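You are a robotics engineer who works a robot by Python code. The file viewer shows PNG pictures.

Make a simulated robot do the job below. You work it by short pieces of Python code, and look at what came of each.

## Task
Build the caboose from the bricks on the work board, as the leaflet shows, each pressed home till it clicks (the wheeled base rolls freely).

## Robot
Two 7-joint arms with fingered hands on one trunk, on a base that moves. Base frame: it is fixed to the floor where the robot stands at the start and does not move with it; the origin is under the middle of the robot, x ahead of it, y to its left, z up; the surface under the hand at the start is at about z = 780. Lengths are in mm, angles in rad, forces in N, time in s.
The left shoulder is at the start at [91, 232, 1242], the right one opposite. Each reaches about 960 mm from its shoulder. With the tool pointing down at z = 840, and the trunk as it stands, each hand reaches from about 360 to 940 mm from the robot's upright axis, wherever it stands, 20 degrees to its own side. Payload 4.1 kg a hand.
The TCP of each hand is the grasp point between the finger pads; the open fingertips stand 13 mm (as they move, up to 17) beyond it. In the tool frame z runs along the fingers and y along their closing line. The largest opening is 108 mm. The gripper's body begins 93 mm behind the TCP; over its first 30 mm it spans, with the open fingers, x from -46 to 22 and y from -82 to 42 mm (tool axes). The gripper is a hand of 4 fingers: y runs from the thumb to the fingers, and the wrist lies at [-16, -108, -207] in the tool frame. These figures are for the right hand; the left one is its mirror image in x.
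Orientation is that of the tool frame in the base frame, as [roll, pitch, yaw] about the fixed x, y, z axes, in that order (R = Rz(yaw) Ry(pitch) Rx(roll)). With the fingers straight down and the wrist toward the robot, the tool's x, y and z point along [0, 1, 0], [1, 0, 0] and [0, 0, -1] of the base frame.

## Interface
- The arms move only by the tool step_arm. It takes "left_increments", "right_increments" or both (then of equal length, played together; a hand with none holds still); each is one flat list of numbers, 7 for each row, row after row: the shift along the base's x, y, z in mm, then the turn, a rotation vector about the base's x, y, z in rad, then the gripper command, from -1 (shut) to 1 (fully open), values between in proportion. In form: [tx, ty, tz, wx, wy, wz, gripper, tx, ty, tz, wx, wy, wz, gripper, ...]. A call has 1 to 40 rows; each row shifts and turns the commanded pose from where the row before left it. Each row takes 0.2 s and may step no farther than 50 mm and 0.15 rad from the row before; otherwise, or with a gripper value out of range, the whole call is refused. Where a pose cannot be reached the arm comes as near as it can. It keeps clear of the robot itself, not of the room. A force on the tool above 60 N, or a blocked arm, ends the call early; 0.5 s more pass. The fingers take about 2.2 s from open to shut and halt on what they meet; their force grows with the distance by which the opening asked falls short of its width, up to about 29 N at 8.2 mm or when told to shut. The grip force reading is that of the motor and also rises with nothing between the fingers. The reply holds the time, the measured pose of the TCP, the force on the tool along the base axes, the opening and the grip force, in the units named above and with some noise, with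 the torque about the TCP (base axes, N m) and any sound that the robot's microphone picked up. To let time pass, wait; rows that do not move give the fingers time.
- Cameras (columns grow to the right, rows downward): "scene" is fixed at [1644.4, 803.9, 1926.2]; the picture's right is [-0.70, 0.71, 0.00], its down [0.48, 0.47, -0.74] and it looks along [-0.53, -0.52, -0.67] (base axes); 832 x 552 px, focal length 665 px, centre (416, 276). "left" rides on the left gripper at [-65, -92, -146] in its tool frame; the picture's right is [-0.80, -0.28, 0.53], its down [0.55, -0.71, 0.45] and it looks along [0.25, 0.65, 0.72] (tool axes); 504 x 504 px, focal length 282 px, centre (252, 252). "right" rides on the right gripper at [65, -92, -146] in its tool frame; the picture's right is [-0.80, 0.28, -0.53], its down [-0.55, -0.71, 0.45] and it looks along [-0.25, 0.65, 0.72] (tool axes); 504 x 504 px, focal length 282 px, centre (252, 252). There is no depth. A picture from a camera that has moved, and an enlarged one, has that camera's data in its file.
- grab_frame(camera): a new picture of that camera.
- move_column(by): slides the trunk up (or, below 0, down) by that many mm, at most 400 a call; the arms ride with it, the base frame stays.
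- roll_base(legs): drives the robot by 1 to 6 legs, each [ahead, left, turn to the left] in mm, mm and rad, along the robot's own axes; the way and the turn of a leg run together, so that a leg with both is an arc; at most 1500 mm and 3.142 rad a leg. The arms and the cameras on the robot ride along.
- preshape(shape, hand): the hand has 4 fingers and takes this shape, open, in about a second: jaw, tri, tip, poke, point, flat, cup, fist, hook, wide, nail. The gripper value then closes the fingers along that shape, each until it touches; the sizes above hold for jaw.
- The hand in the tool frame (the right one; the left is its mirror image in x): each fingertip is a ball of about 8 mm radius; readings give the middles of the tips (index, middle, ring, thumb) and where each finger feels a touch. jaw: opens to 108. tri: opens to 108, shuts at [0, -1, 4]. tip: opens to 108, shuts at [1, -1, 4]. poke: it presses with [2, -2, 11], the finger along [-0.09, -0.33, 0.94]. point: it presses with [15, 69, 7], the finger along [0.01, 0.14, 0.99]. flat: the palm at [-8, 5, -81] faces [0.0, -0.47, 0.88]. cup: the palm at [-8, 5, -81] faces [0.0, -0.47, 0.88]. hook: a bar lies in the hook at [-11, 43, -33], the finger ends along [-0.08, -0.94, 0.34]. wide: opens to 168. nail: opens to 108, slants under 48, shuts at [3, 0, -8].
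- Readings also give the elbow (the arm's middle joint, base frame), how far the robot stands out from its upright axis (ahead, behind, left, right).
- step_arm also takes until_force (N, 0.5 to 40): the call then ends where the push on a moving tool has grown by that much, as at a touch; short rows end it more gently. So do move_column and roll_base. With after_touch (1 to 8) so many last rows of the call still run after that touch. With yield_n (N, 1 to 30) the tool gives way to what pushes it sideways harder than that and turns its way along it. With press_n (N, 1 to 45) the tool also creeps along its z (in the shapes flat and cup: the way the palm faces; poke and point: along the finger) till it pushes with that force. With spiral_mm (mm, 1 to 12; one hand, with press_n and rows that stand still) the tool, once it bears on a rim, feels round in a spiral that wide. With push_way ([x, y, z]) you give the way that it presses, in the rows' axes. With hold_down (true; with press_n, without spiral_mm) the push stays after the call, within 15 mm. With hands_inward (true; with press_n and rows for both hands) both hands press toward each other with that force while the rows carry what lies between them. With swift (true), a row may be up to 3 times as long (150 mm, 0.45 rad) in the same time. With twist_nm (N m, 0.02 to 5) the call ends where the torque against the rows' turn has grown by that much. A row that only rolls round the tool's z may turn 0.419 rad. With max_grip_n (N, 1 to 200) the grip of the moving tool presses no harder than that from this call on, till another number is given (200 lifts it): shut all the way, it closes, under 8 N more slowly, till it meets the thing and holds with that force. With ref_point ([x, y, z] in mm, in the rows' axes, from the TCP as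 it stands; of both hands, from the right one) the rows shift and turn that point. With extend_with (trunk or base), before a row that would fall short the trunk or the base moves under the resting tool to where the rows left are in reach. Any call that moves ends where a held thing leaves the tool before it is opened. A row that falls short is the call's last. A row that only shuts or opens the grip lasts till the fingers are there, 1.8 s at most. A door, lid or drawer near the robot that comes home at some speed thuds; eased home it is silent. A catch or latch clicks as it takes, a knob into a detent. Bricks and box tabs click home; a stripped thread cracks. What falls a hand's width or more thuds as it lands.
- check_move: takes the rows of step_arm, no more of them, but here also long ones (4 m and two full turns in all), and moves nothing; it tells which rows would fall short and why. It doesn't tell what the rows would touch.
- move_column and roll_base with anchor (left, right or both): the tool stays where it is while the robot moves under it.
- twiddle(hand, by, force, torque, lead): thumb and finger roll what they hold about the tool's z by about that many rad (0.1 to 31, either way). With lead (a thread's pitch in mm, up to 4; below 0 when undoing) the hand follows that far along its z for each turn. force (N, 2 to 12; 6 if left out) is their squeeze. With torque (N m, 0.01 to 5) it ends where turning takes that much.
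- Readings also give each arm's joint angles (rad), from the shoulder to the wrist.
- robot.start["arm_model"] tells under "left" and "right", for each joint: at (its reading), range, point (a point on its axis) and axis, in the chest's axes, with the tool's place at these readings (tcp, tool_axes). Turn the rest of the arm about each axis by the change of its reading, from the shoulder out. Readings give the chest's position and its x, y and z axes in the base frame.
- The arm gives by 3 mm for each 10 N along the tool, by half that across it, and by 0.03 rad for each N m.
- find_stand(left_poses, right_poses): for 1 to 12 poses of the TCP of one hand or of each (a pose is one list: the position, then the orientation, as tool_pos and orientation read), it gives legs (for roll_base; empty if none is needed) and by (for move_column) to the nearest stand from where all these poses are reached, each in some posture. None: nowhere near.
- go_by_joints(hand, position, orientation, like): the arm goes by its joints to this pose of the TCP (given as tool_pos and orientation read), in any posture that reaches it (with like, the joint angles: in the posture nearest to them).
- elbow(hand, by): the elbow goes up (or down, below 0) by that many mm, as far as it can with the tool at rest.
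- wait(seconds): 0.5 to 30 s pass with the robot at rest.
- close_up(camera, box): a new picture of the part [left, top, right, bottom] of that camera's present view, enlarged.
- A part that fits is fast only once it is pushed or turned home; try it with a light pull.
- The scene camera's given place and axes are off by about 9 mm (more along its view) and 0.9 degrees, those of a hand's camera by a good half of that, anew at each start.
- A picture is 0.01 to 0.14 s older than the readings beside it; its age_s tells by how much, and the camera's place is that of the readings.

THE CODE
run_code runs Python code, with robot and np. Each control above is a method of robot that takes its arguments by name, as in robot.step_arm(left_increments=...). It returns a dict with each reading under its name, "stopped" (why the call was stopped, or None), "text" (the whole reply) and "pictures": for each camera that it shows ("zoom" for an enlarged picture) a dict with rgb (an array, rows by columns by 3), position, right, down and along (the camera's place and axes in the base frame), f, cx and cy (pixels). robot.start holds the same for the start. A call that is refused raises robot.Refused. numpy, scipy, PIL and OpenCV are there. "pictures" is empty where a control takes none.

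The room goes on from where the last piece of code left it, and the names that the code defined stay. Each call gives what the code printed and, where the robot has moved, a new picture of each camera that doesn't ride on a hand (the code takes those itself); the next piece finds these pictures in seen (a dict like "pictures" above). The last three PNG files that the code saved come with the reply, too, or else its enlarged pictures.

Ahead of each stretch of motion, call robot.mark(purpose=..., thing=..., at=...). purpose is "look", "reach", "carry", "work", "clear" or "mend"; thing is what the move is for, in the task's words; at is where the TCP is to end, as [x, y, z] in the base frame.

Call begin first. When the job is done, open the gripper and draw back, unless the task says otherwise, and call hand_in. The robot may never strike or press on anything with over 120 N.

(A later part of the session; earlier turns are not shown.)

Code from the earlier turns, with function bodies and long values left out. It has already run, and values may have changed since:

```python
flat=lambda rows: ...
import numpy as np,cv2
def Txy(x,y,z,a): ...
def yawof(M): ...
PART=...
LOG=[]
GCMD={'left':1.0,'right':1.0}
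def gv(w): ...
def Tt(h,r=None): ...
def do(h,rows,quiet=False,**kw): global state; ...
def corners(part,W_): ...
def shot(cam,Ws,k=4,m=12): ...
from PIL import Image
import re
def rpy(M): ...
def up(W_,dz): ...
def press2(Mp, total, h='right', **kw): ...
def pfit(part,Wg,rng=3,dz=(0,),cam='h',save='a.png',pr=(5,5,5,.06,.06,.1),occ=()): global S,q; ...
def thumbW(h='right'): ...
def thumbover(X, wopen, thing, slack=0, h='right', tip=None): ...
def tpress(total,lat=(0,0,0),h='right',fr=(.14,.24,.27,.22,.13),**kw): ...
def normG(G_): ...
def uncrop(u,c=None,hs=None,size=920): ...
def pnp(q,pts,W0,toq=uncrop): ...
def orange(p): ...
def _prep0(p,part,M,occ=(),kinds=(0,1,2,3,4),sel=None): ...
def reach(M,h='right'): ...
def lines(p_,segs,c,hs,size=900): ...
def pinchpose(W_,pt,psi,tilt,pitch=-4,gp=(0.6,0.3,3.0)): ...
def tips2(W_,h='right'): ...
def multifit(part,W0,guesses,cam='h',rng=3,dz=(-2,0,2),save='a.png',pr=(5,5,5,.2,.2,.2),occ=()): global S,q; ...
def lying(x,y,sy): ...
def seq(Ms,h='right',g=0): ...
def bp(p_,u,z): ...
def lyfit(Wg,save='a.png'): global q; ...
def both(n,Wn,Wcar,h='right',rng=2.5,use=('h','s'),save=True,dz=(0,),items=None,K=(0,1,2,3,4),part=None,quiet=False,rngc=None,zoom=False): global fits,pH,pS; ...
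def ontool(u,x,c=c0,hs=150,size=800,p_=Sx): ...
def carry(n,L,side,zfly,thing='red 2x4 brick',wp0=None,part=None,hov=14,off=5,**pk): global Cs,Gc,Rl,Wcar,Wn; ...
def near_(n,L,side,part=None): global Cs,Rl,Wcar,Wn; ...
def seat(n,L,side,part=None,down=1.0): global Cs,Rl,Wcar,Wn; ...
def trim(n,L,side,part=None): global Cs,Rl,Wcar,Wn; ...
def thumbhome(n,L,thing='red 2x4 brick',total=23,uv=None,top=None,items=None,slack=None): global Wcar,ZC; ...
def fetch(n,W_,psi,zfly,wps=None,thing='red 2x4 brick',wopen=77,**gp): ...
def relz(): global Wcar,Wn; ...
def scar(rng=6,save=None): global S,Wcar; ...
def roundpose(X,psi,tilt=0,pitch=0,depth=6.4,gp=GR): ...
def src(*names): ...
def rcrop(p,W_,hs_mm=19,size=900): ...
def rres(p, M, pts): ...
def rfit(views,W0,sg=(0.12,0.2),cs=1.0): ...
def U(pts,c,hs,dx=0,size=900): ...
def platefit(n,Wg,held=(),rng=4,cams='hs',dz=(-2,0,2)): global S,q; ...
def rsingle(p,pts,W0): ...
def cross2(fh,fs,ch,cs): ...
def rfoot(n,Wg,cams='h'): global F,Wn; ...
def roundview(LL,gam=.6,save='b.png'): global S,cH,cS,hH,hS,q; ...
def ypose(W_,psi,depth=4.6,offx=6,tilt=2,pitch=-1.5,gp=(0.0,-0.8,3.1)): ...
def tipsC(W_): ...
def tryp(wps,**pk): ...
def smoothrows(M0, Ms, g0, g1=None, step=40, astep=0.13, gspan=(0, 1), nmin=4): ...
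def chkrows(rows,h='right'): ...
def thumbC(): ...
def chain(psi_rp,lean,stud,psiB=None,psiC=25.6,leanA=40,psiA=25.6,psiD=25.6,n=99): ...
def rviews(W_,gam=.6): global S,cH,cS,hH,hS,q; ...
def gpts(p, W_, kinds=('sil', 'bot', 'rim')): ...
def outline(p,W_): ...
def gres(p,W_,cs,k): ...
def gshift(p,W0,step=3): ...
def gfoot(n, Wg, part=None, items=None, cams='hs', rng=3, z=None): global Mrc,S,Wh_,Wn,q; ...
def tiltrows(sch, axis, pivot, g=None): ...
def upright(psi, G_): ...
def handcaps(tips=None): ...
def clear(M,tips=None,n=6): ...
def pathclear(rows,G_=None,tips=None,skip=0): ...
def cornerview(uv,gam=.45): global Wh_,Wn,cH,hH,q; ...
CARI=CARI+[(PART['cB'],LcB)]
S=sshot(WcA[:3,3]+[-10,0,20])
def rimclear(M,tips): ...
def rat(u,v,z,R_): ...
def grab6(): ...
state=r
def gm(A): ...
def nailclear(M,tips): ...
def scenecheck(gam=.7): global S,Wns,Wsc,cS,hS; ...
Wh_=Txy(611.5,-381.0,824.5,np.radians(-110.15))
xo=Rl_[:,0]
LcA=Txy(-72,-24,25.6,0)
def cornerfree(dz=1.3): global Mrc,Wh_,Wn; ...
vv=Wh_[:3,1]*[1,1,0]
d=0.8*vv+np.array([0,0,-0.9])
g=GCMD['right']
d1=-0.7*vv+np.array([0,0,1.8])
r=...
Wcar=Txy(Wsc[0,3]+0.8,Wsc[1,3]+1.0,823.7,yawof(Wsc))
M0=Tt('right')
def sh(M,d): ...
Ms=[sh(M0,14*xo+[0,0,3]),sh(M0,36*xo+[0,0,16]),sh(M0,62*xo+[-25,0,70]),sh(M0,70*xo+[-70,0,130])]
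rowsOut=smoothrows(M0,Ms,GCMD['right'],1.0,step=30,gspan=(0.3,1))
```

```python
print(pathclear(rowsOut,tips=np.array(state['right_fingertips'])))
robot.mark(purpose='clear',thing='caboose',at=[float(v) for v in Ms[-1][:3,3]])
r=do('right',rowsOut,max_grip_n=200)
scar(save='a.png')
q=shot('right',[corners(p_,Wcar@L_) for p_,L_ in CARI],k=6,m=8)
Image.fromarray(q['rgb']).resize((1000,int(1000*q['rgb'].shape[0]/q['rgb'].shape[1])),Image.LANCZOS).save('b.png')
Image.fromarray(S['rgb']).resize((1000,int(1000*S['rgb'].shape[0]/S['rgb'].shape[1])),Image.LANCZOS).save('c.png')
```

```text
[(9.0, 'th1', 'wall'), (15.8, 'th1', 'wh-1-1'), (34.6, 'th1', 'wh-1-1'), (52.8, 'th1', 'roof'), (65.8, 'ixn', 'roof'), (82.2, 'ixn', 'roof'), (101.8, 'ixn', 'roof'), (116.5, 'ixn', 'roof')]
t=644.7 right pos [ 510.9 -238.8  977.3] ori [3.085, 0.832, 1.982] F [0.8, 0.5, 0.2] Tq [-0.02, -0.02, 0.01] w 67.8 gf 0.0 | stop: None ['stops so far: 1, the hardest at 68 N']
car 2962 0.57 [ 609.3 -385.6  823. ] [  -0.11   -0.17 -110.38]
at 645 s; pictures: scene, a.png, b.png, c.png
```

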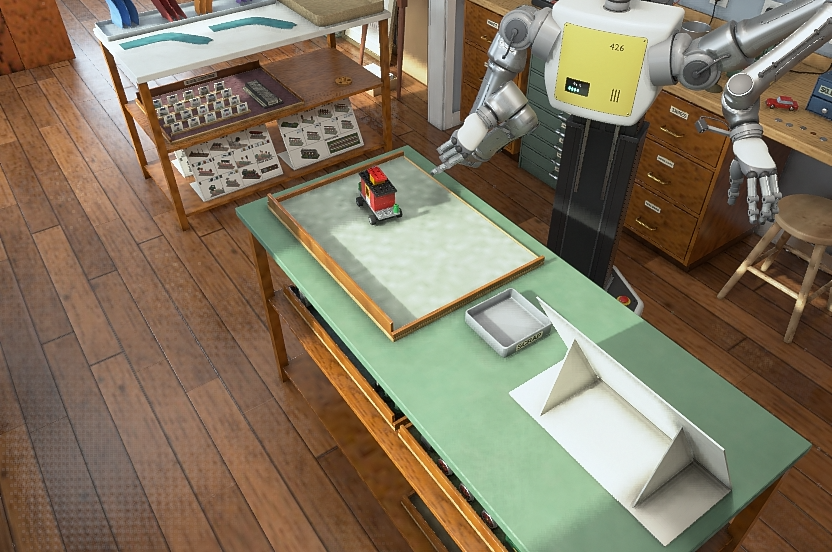

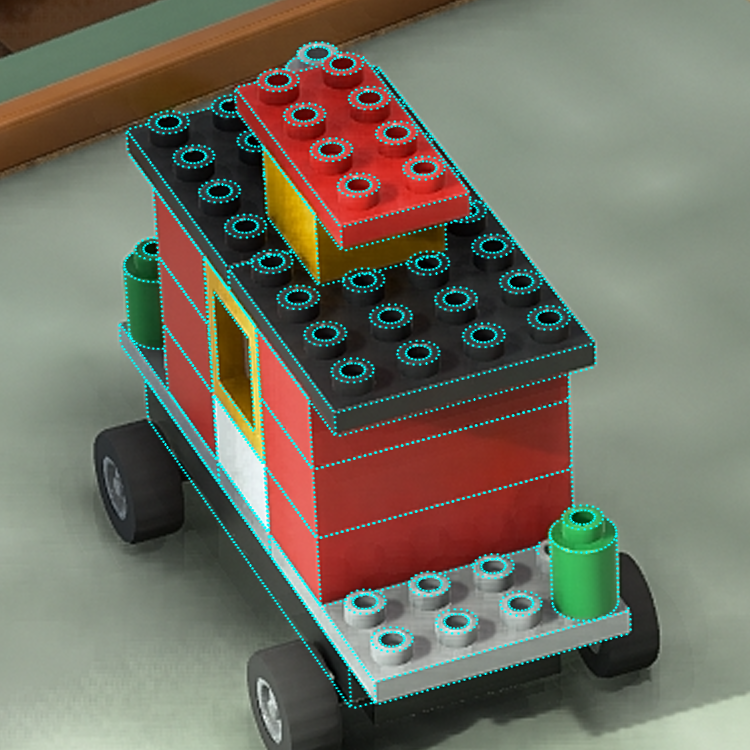

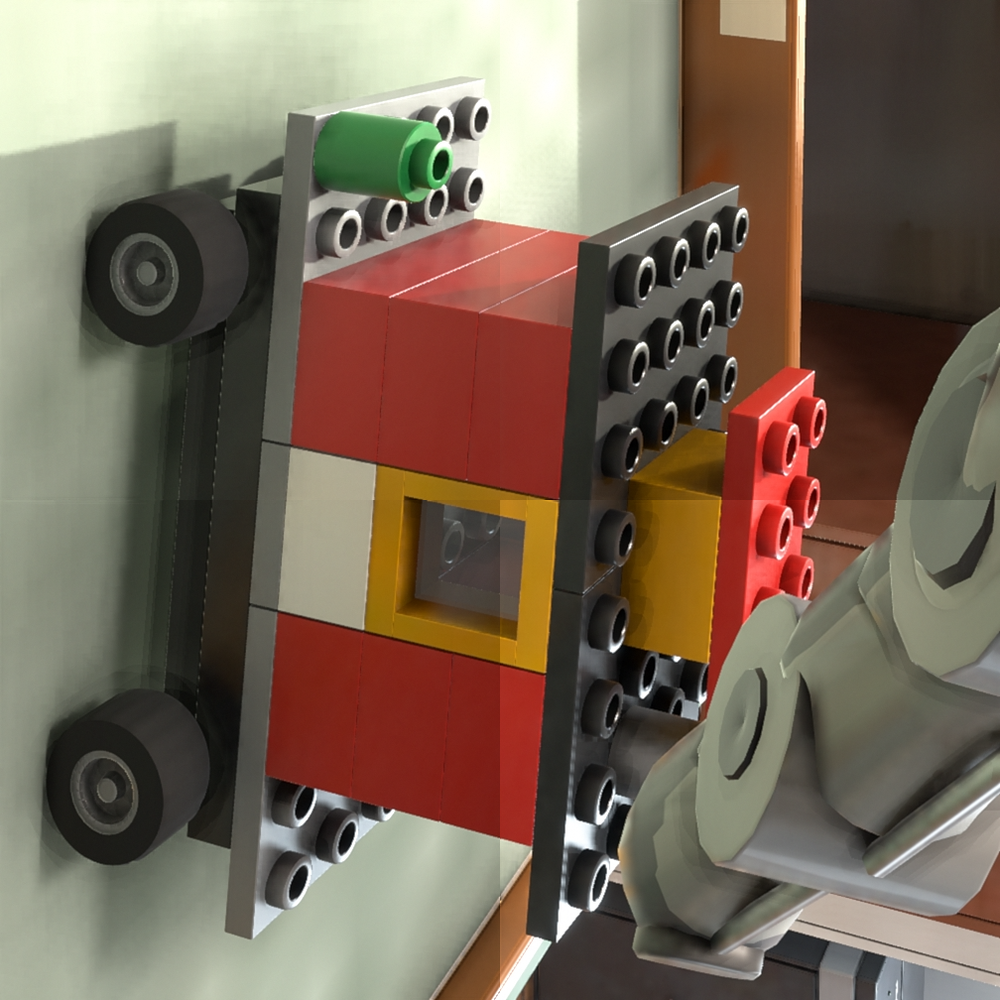

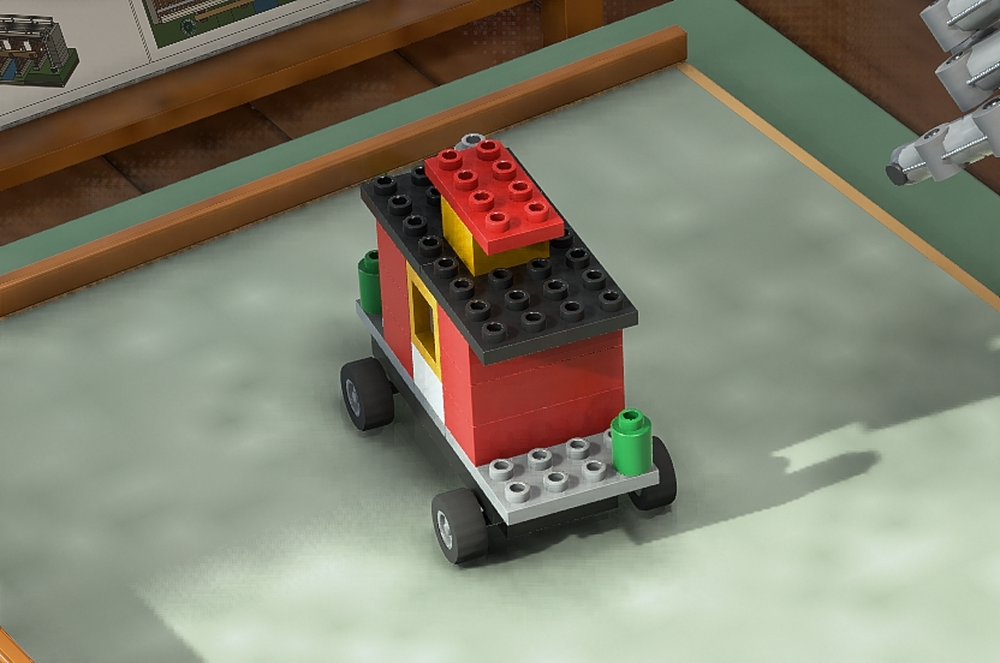

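```python
import glob,os
for l in LOG:
    h=[x for x in l[3].split('\n') if x.startswith('heard')]
    if h: print(l[3].split('\n')[0] if l[3].startswith('time') else re.search(r'time: [\d.]+',l[3]).group(0),h)
print(sorted(glob.glob('*.png')+glob.glob('*.npy')+glob.glob('*.jpg')))
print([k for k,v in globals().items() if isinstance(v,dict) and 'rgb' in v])
pl=robot.grab_frame(camera='left')['pictures']['left']
Image.fromarray(pl['rgb']).resize((1008,1008),Image.LANCZOS).save('a.png')
print(len(CARI))
for p_,L_ in CARI:
    nm=[k for k,v in PART.items() if v is p_]
    print(nm,np.round(L_[:3,3],1),round(np.degrees(yawof(L_))))
```

```text
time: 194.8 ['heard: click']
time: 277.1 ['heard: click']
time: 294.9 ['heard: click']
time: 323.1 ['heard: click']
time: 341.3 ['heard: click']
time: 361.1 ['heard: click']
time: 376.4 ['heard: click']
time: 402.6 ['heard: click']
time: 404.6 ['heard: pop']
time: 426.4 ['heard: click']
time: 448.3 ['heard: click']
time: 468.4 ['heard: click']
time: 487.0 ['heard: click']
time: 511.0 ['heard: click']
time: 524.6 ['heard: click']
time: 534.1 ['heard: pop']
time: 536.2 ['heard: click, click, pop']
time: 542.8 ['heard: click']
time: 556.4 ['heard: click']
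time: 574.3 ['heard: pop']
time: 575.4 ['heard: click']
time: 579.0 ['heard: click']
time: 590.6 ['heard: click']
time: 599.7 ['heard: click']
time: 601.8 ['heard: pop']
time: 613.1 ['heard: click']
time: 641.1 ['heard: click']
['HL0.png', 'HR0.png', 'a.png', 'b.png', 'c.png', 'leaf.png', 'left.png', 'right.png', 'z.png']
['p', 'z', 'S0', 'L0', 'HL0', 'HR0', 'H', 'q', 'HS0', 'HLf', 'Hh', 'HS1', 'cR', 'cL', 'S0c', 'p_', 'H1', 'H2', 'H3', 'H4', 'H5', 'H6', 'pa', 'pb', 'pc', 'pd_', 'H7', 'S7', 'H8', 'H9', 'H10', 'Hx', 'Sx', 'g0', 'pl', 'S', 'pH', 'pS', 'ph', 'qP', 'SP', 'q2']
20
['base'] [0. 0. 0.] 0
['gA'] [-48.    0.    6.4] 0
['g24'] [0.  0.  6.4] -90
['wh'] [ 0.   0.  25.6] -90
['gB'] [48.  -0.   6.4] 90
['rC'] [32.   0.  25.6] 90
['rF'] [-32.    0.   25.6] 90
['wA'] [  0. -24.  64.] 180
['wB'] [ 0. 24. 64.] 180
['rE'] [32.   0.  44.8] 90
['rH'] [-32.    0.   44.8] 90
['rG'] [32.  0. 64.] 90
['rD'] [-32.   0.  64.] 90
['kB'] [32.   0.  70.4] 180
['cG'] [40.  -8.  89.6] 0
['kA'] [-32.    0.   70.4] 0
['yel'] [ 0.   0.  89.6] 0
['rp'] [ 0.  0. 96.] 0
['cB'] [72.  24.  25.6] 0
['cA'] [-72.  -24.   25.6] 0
at 645 s; pictures: a.png
```

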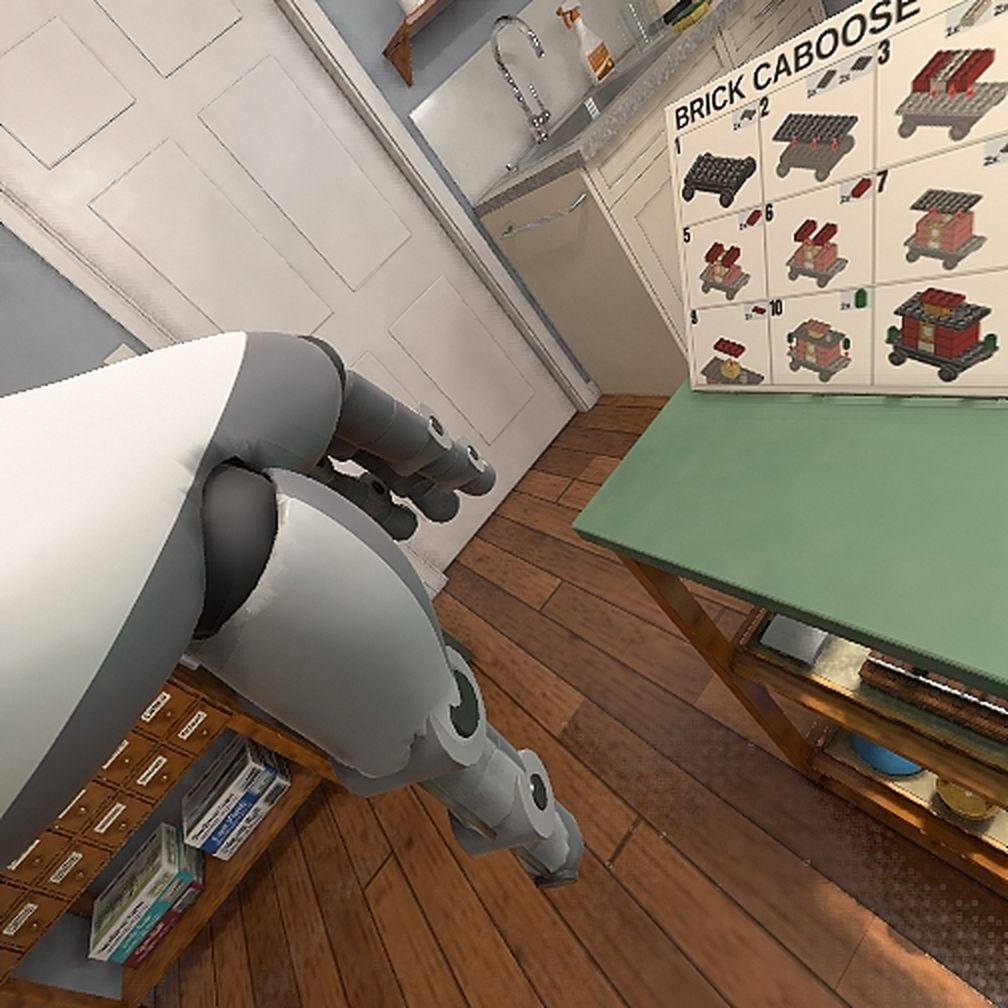

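```python
z1=robot.close_up(camera='left',box=[432,130,504,202])['pictures']['zoom']
z2=robot.close_up(camera='left',box=[378,138,440,200])['pictures']['zoom']
o=Image.new('RGB',(1800,900))
o.paste(Image.fromarray(z1['rgb']).resize((900,900),Image.LANCZOS),(0,0));o.paste(Image.fromarray(z2['rgb']).resize((900,900),Image.LANCZOS),(900,0));o.save('a.png')
Image.open('leaf.png').save('b.png');print(Image.open('leaf.png').size)
```

```text
(1800, 1200)
at 645 s; pictures: a.png, b.png
```

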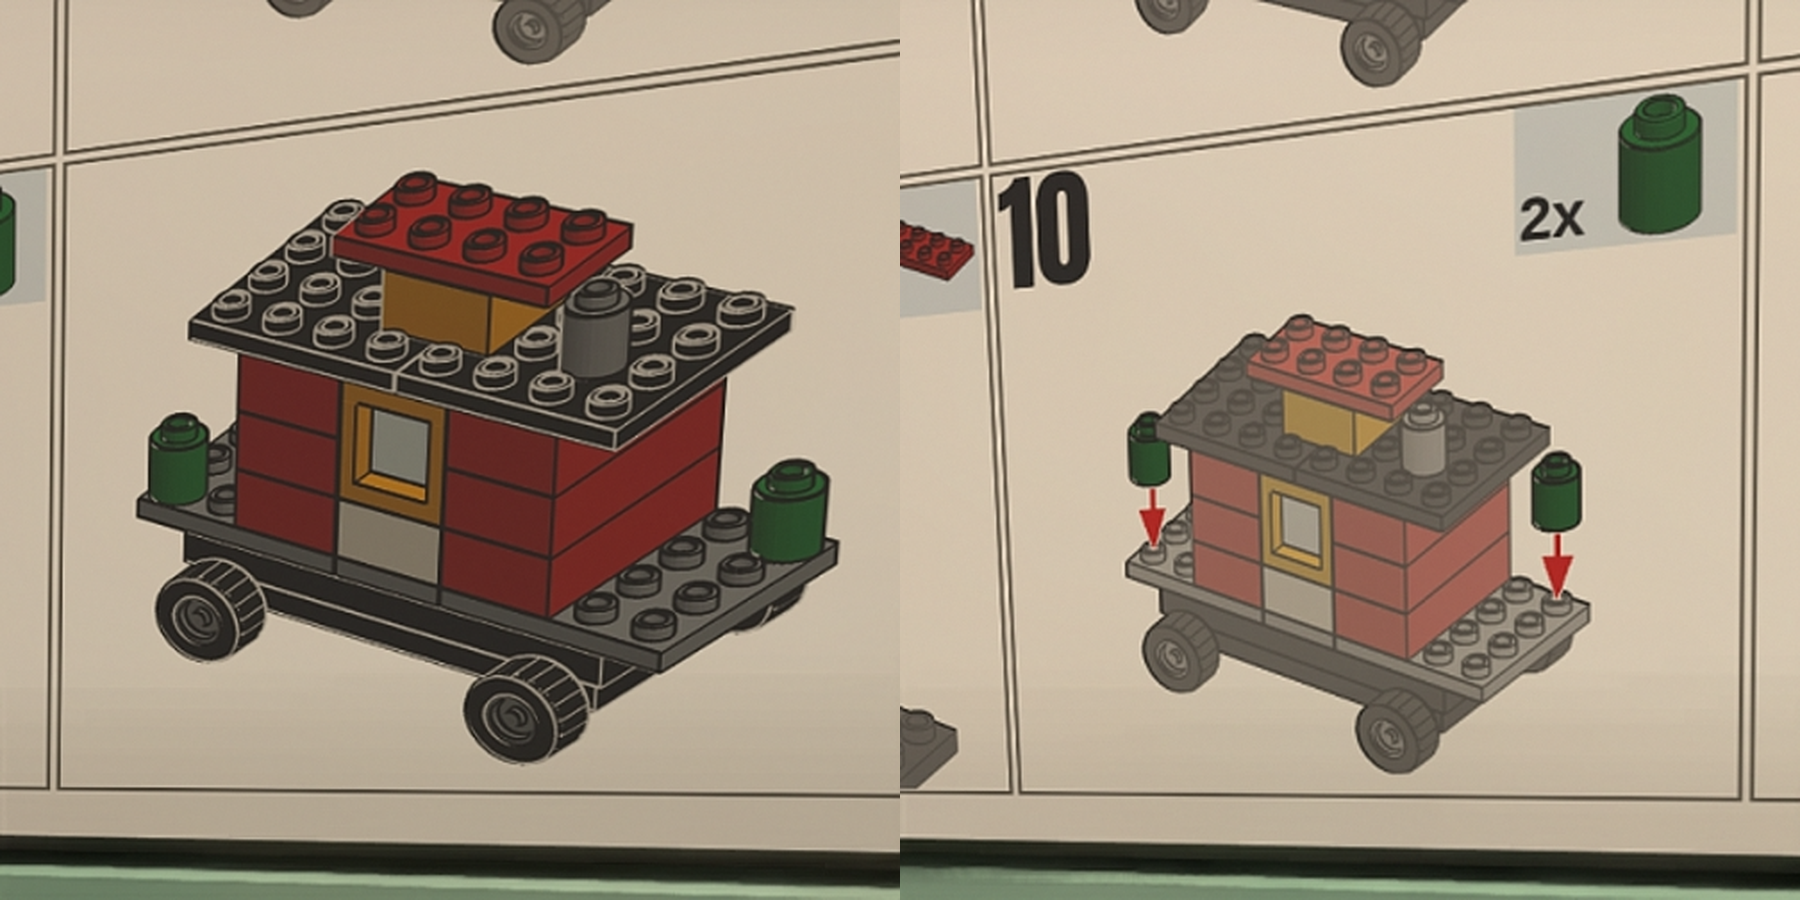

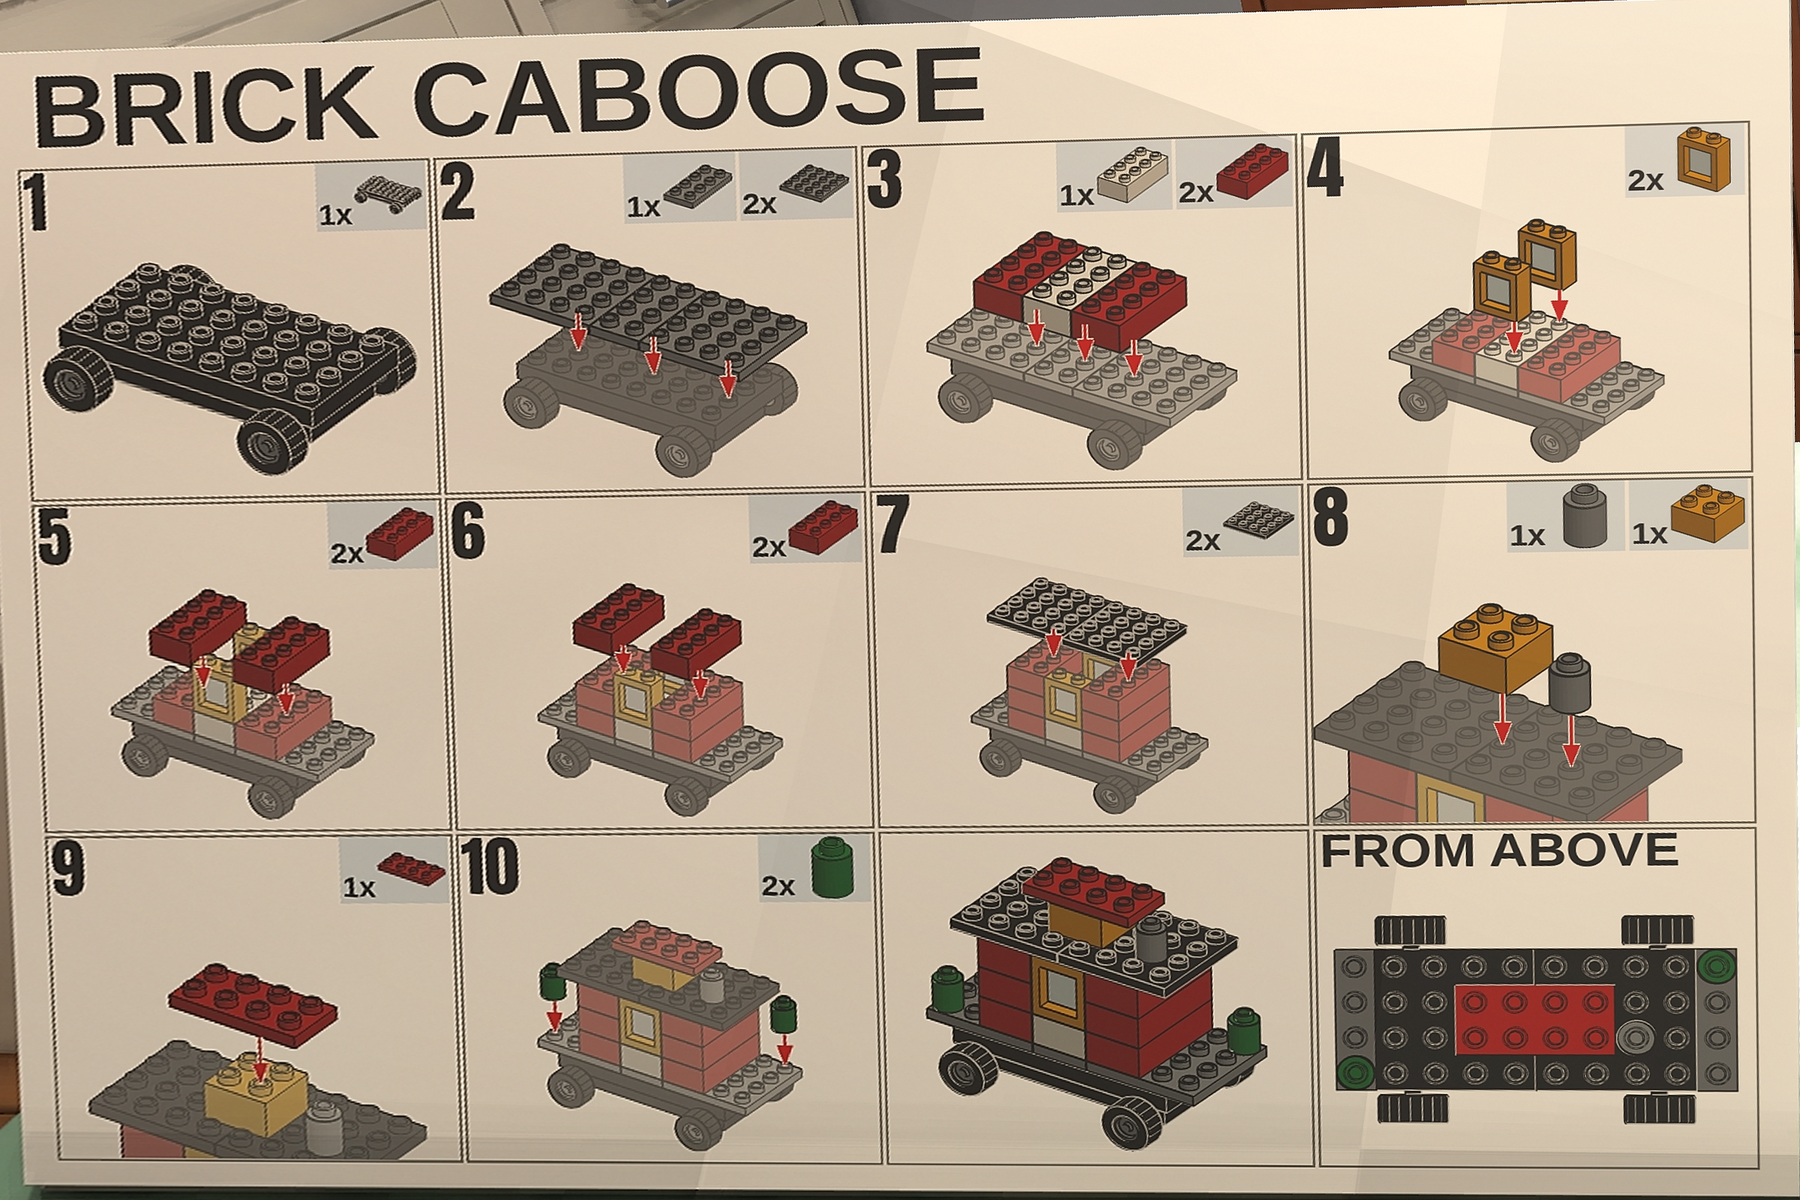

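```python
r=robot.grab_frame(camera='right')
print(r['text'])
q=shot('right',[corners(p_,Wcar@L_) for p_,L_ in CARI],k=6,m=8)
Image.fromarray(np.rot90(q['rgb'])).resize((1100,1100),Image.LANCZOS).save('a.png')
z=robot.close_up(camera='scene',box=[250,130,570,370])['pictures']['zoom']
Image.fromarray(z['rgb']).resize((1200,900),Image.LANCZOS).save('b.png')
scar()
```

```text
taken
car 2962 0.57 [ 609.3 -385.6  823. ] [  -0.11   -0.17 -110.38]
at 645 s; pictures: a.png, b.png
```

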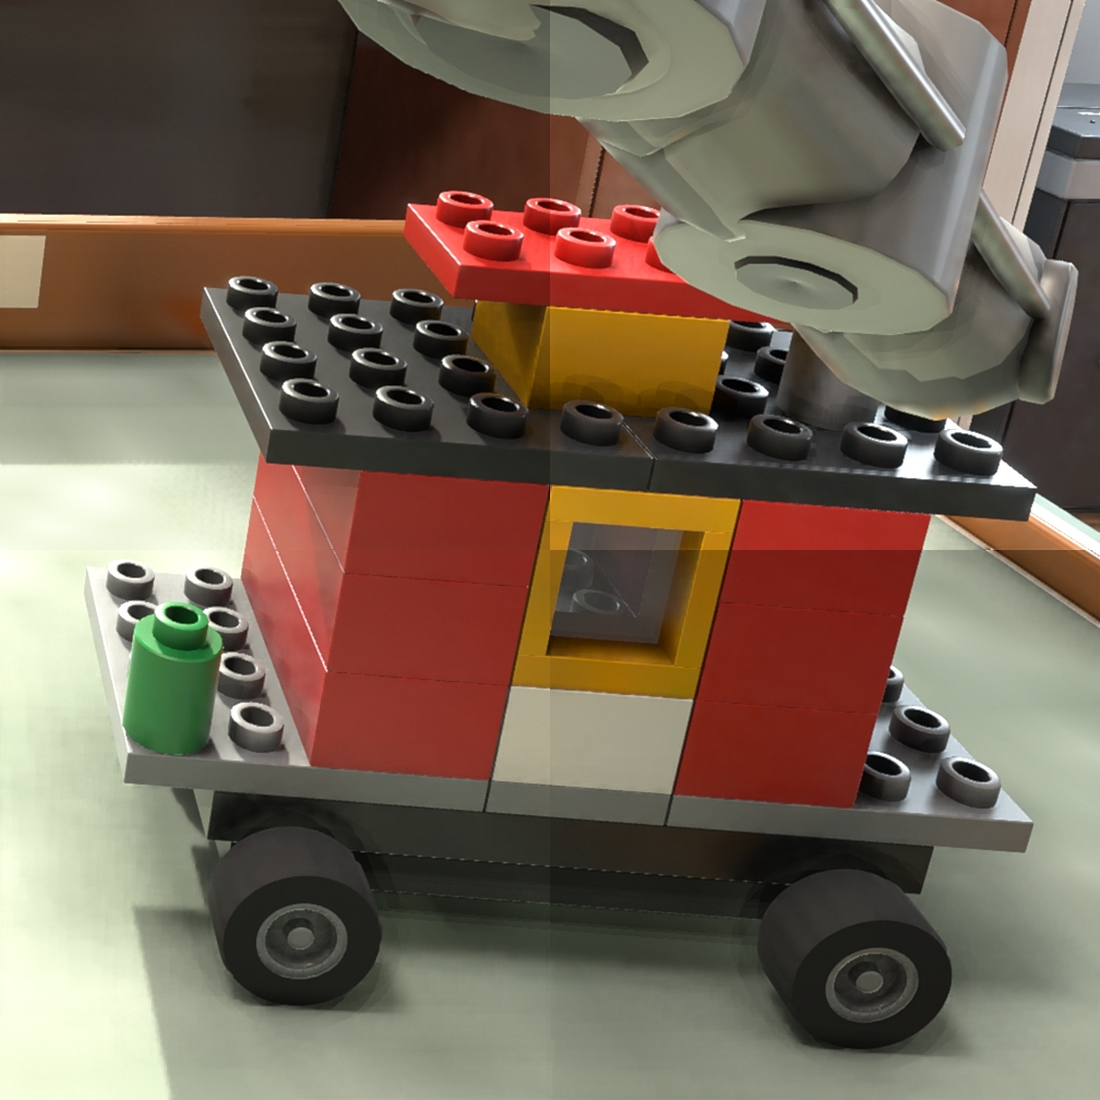

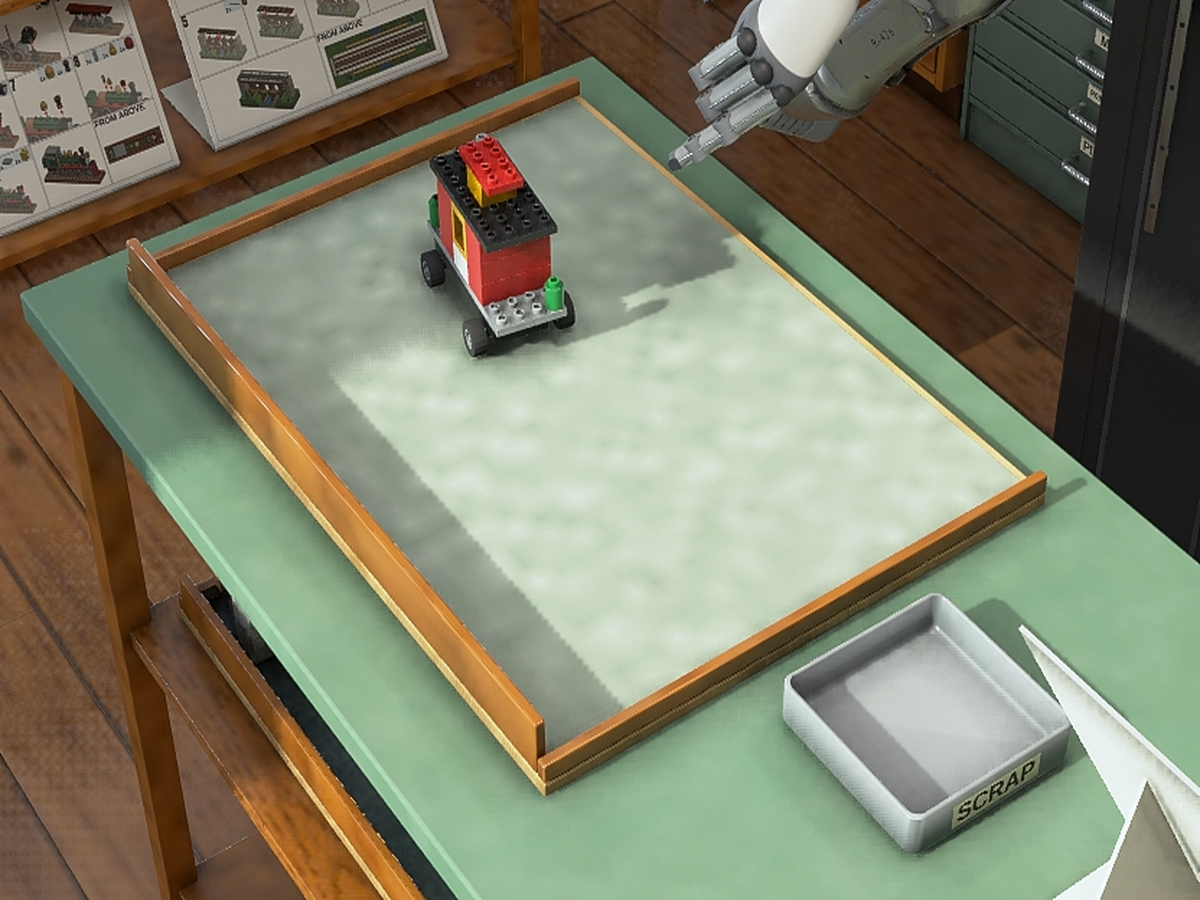

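```python
r=robot.wait(seconds=1.0)
print(r['right_grip_width'],r['left_grip_width'],r['right_tool_pos'],[x for x in r['text'].split('\n') if x.startswith('heard')])
scar(save='a.png')
```

```text
104.2 107.4 [510.5, -239.2, 976.0] []
car 2962 0.58 [ 609.3 -385.6  823. ] [  -0.11   -0.17 -110.38]
at 646 s; pictures: scene, a.png
```

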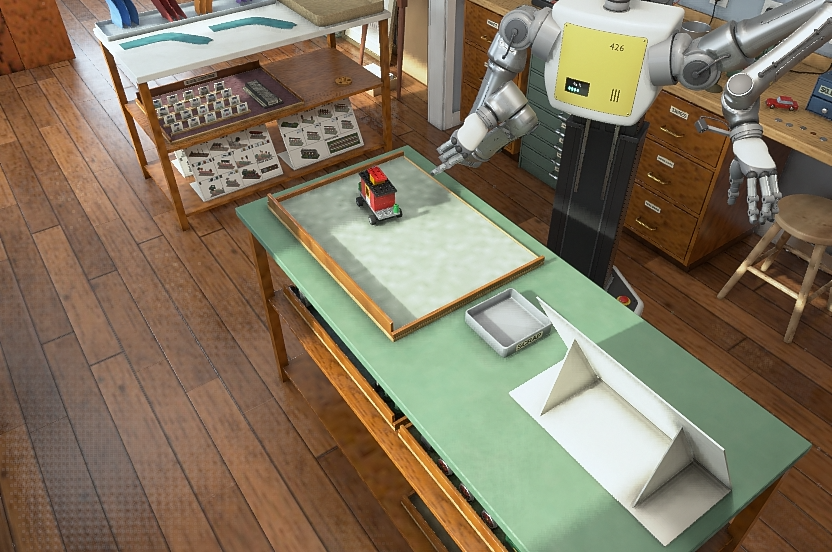

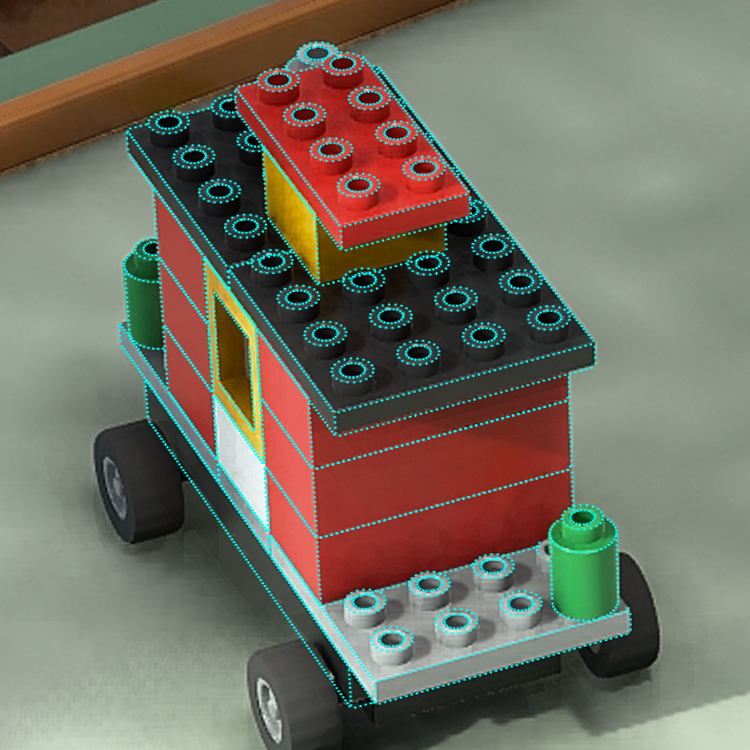

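Request:
hand_in()

```text
Handed in.
```

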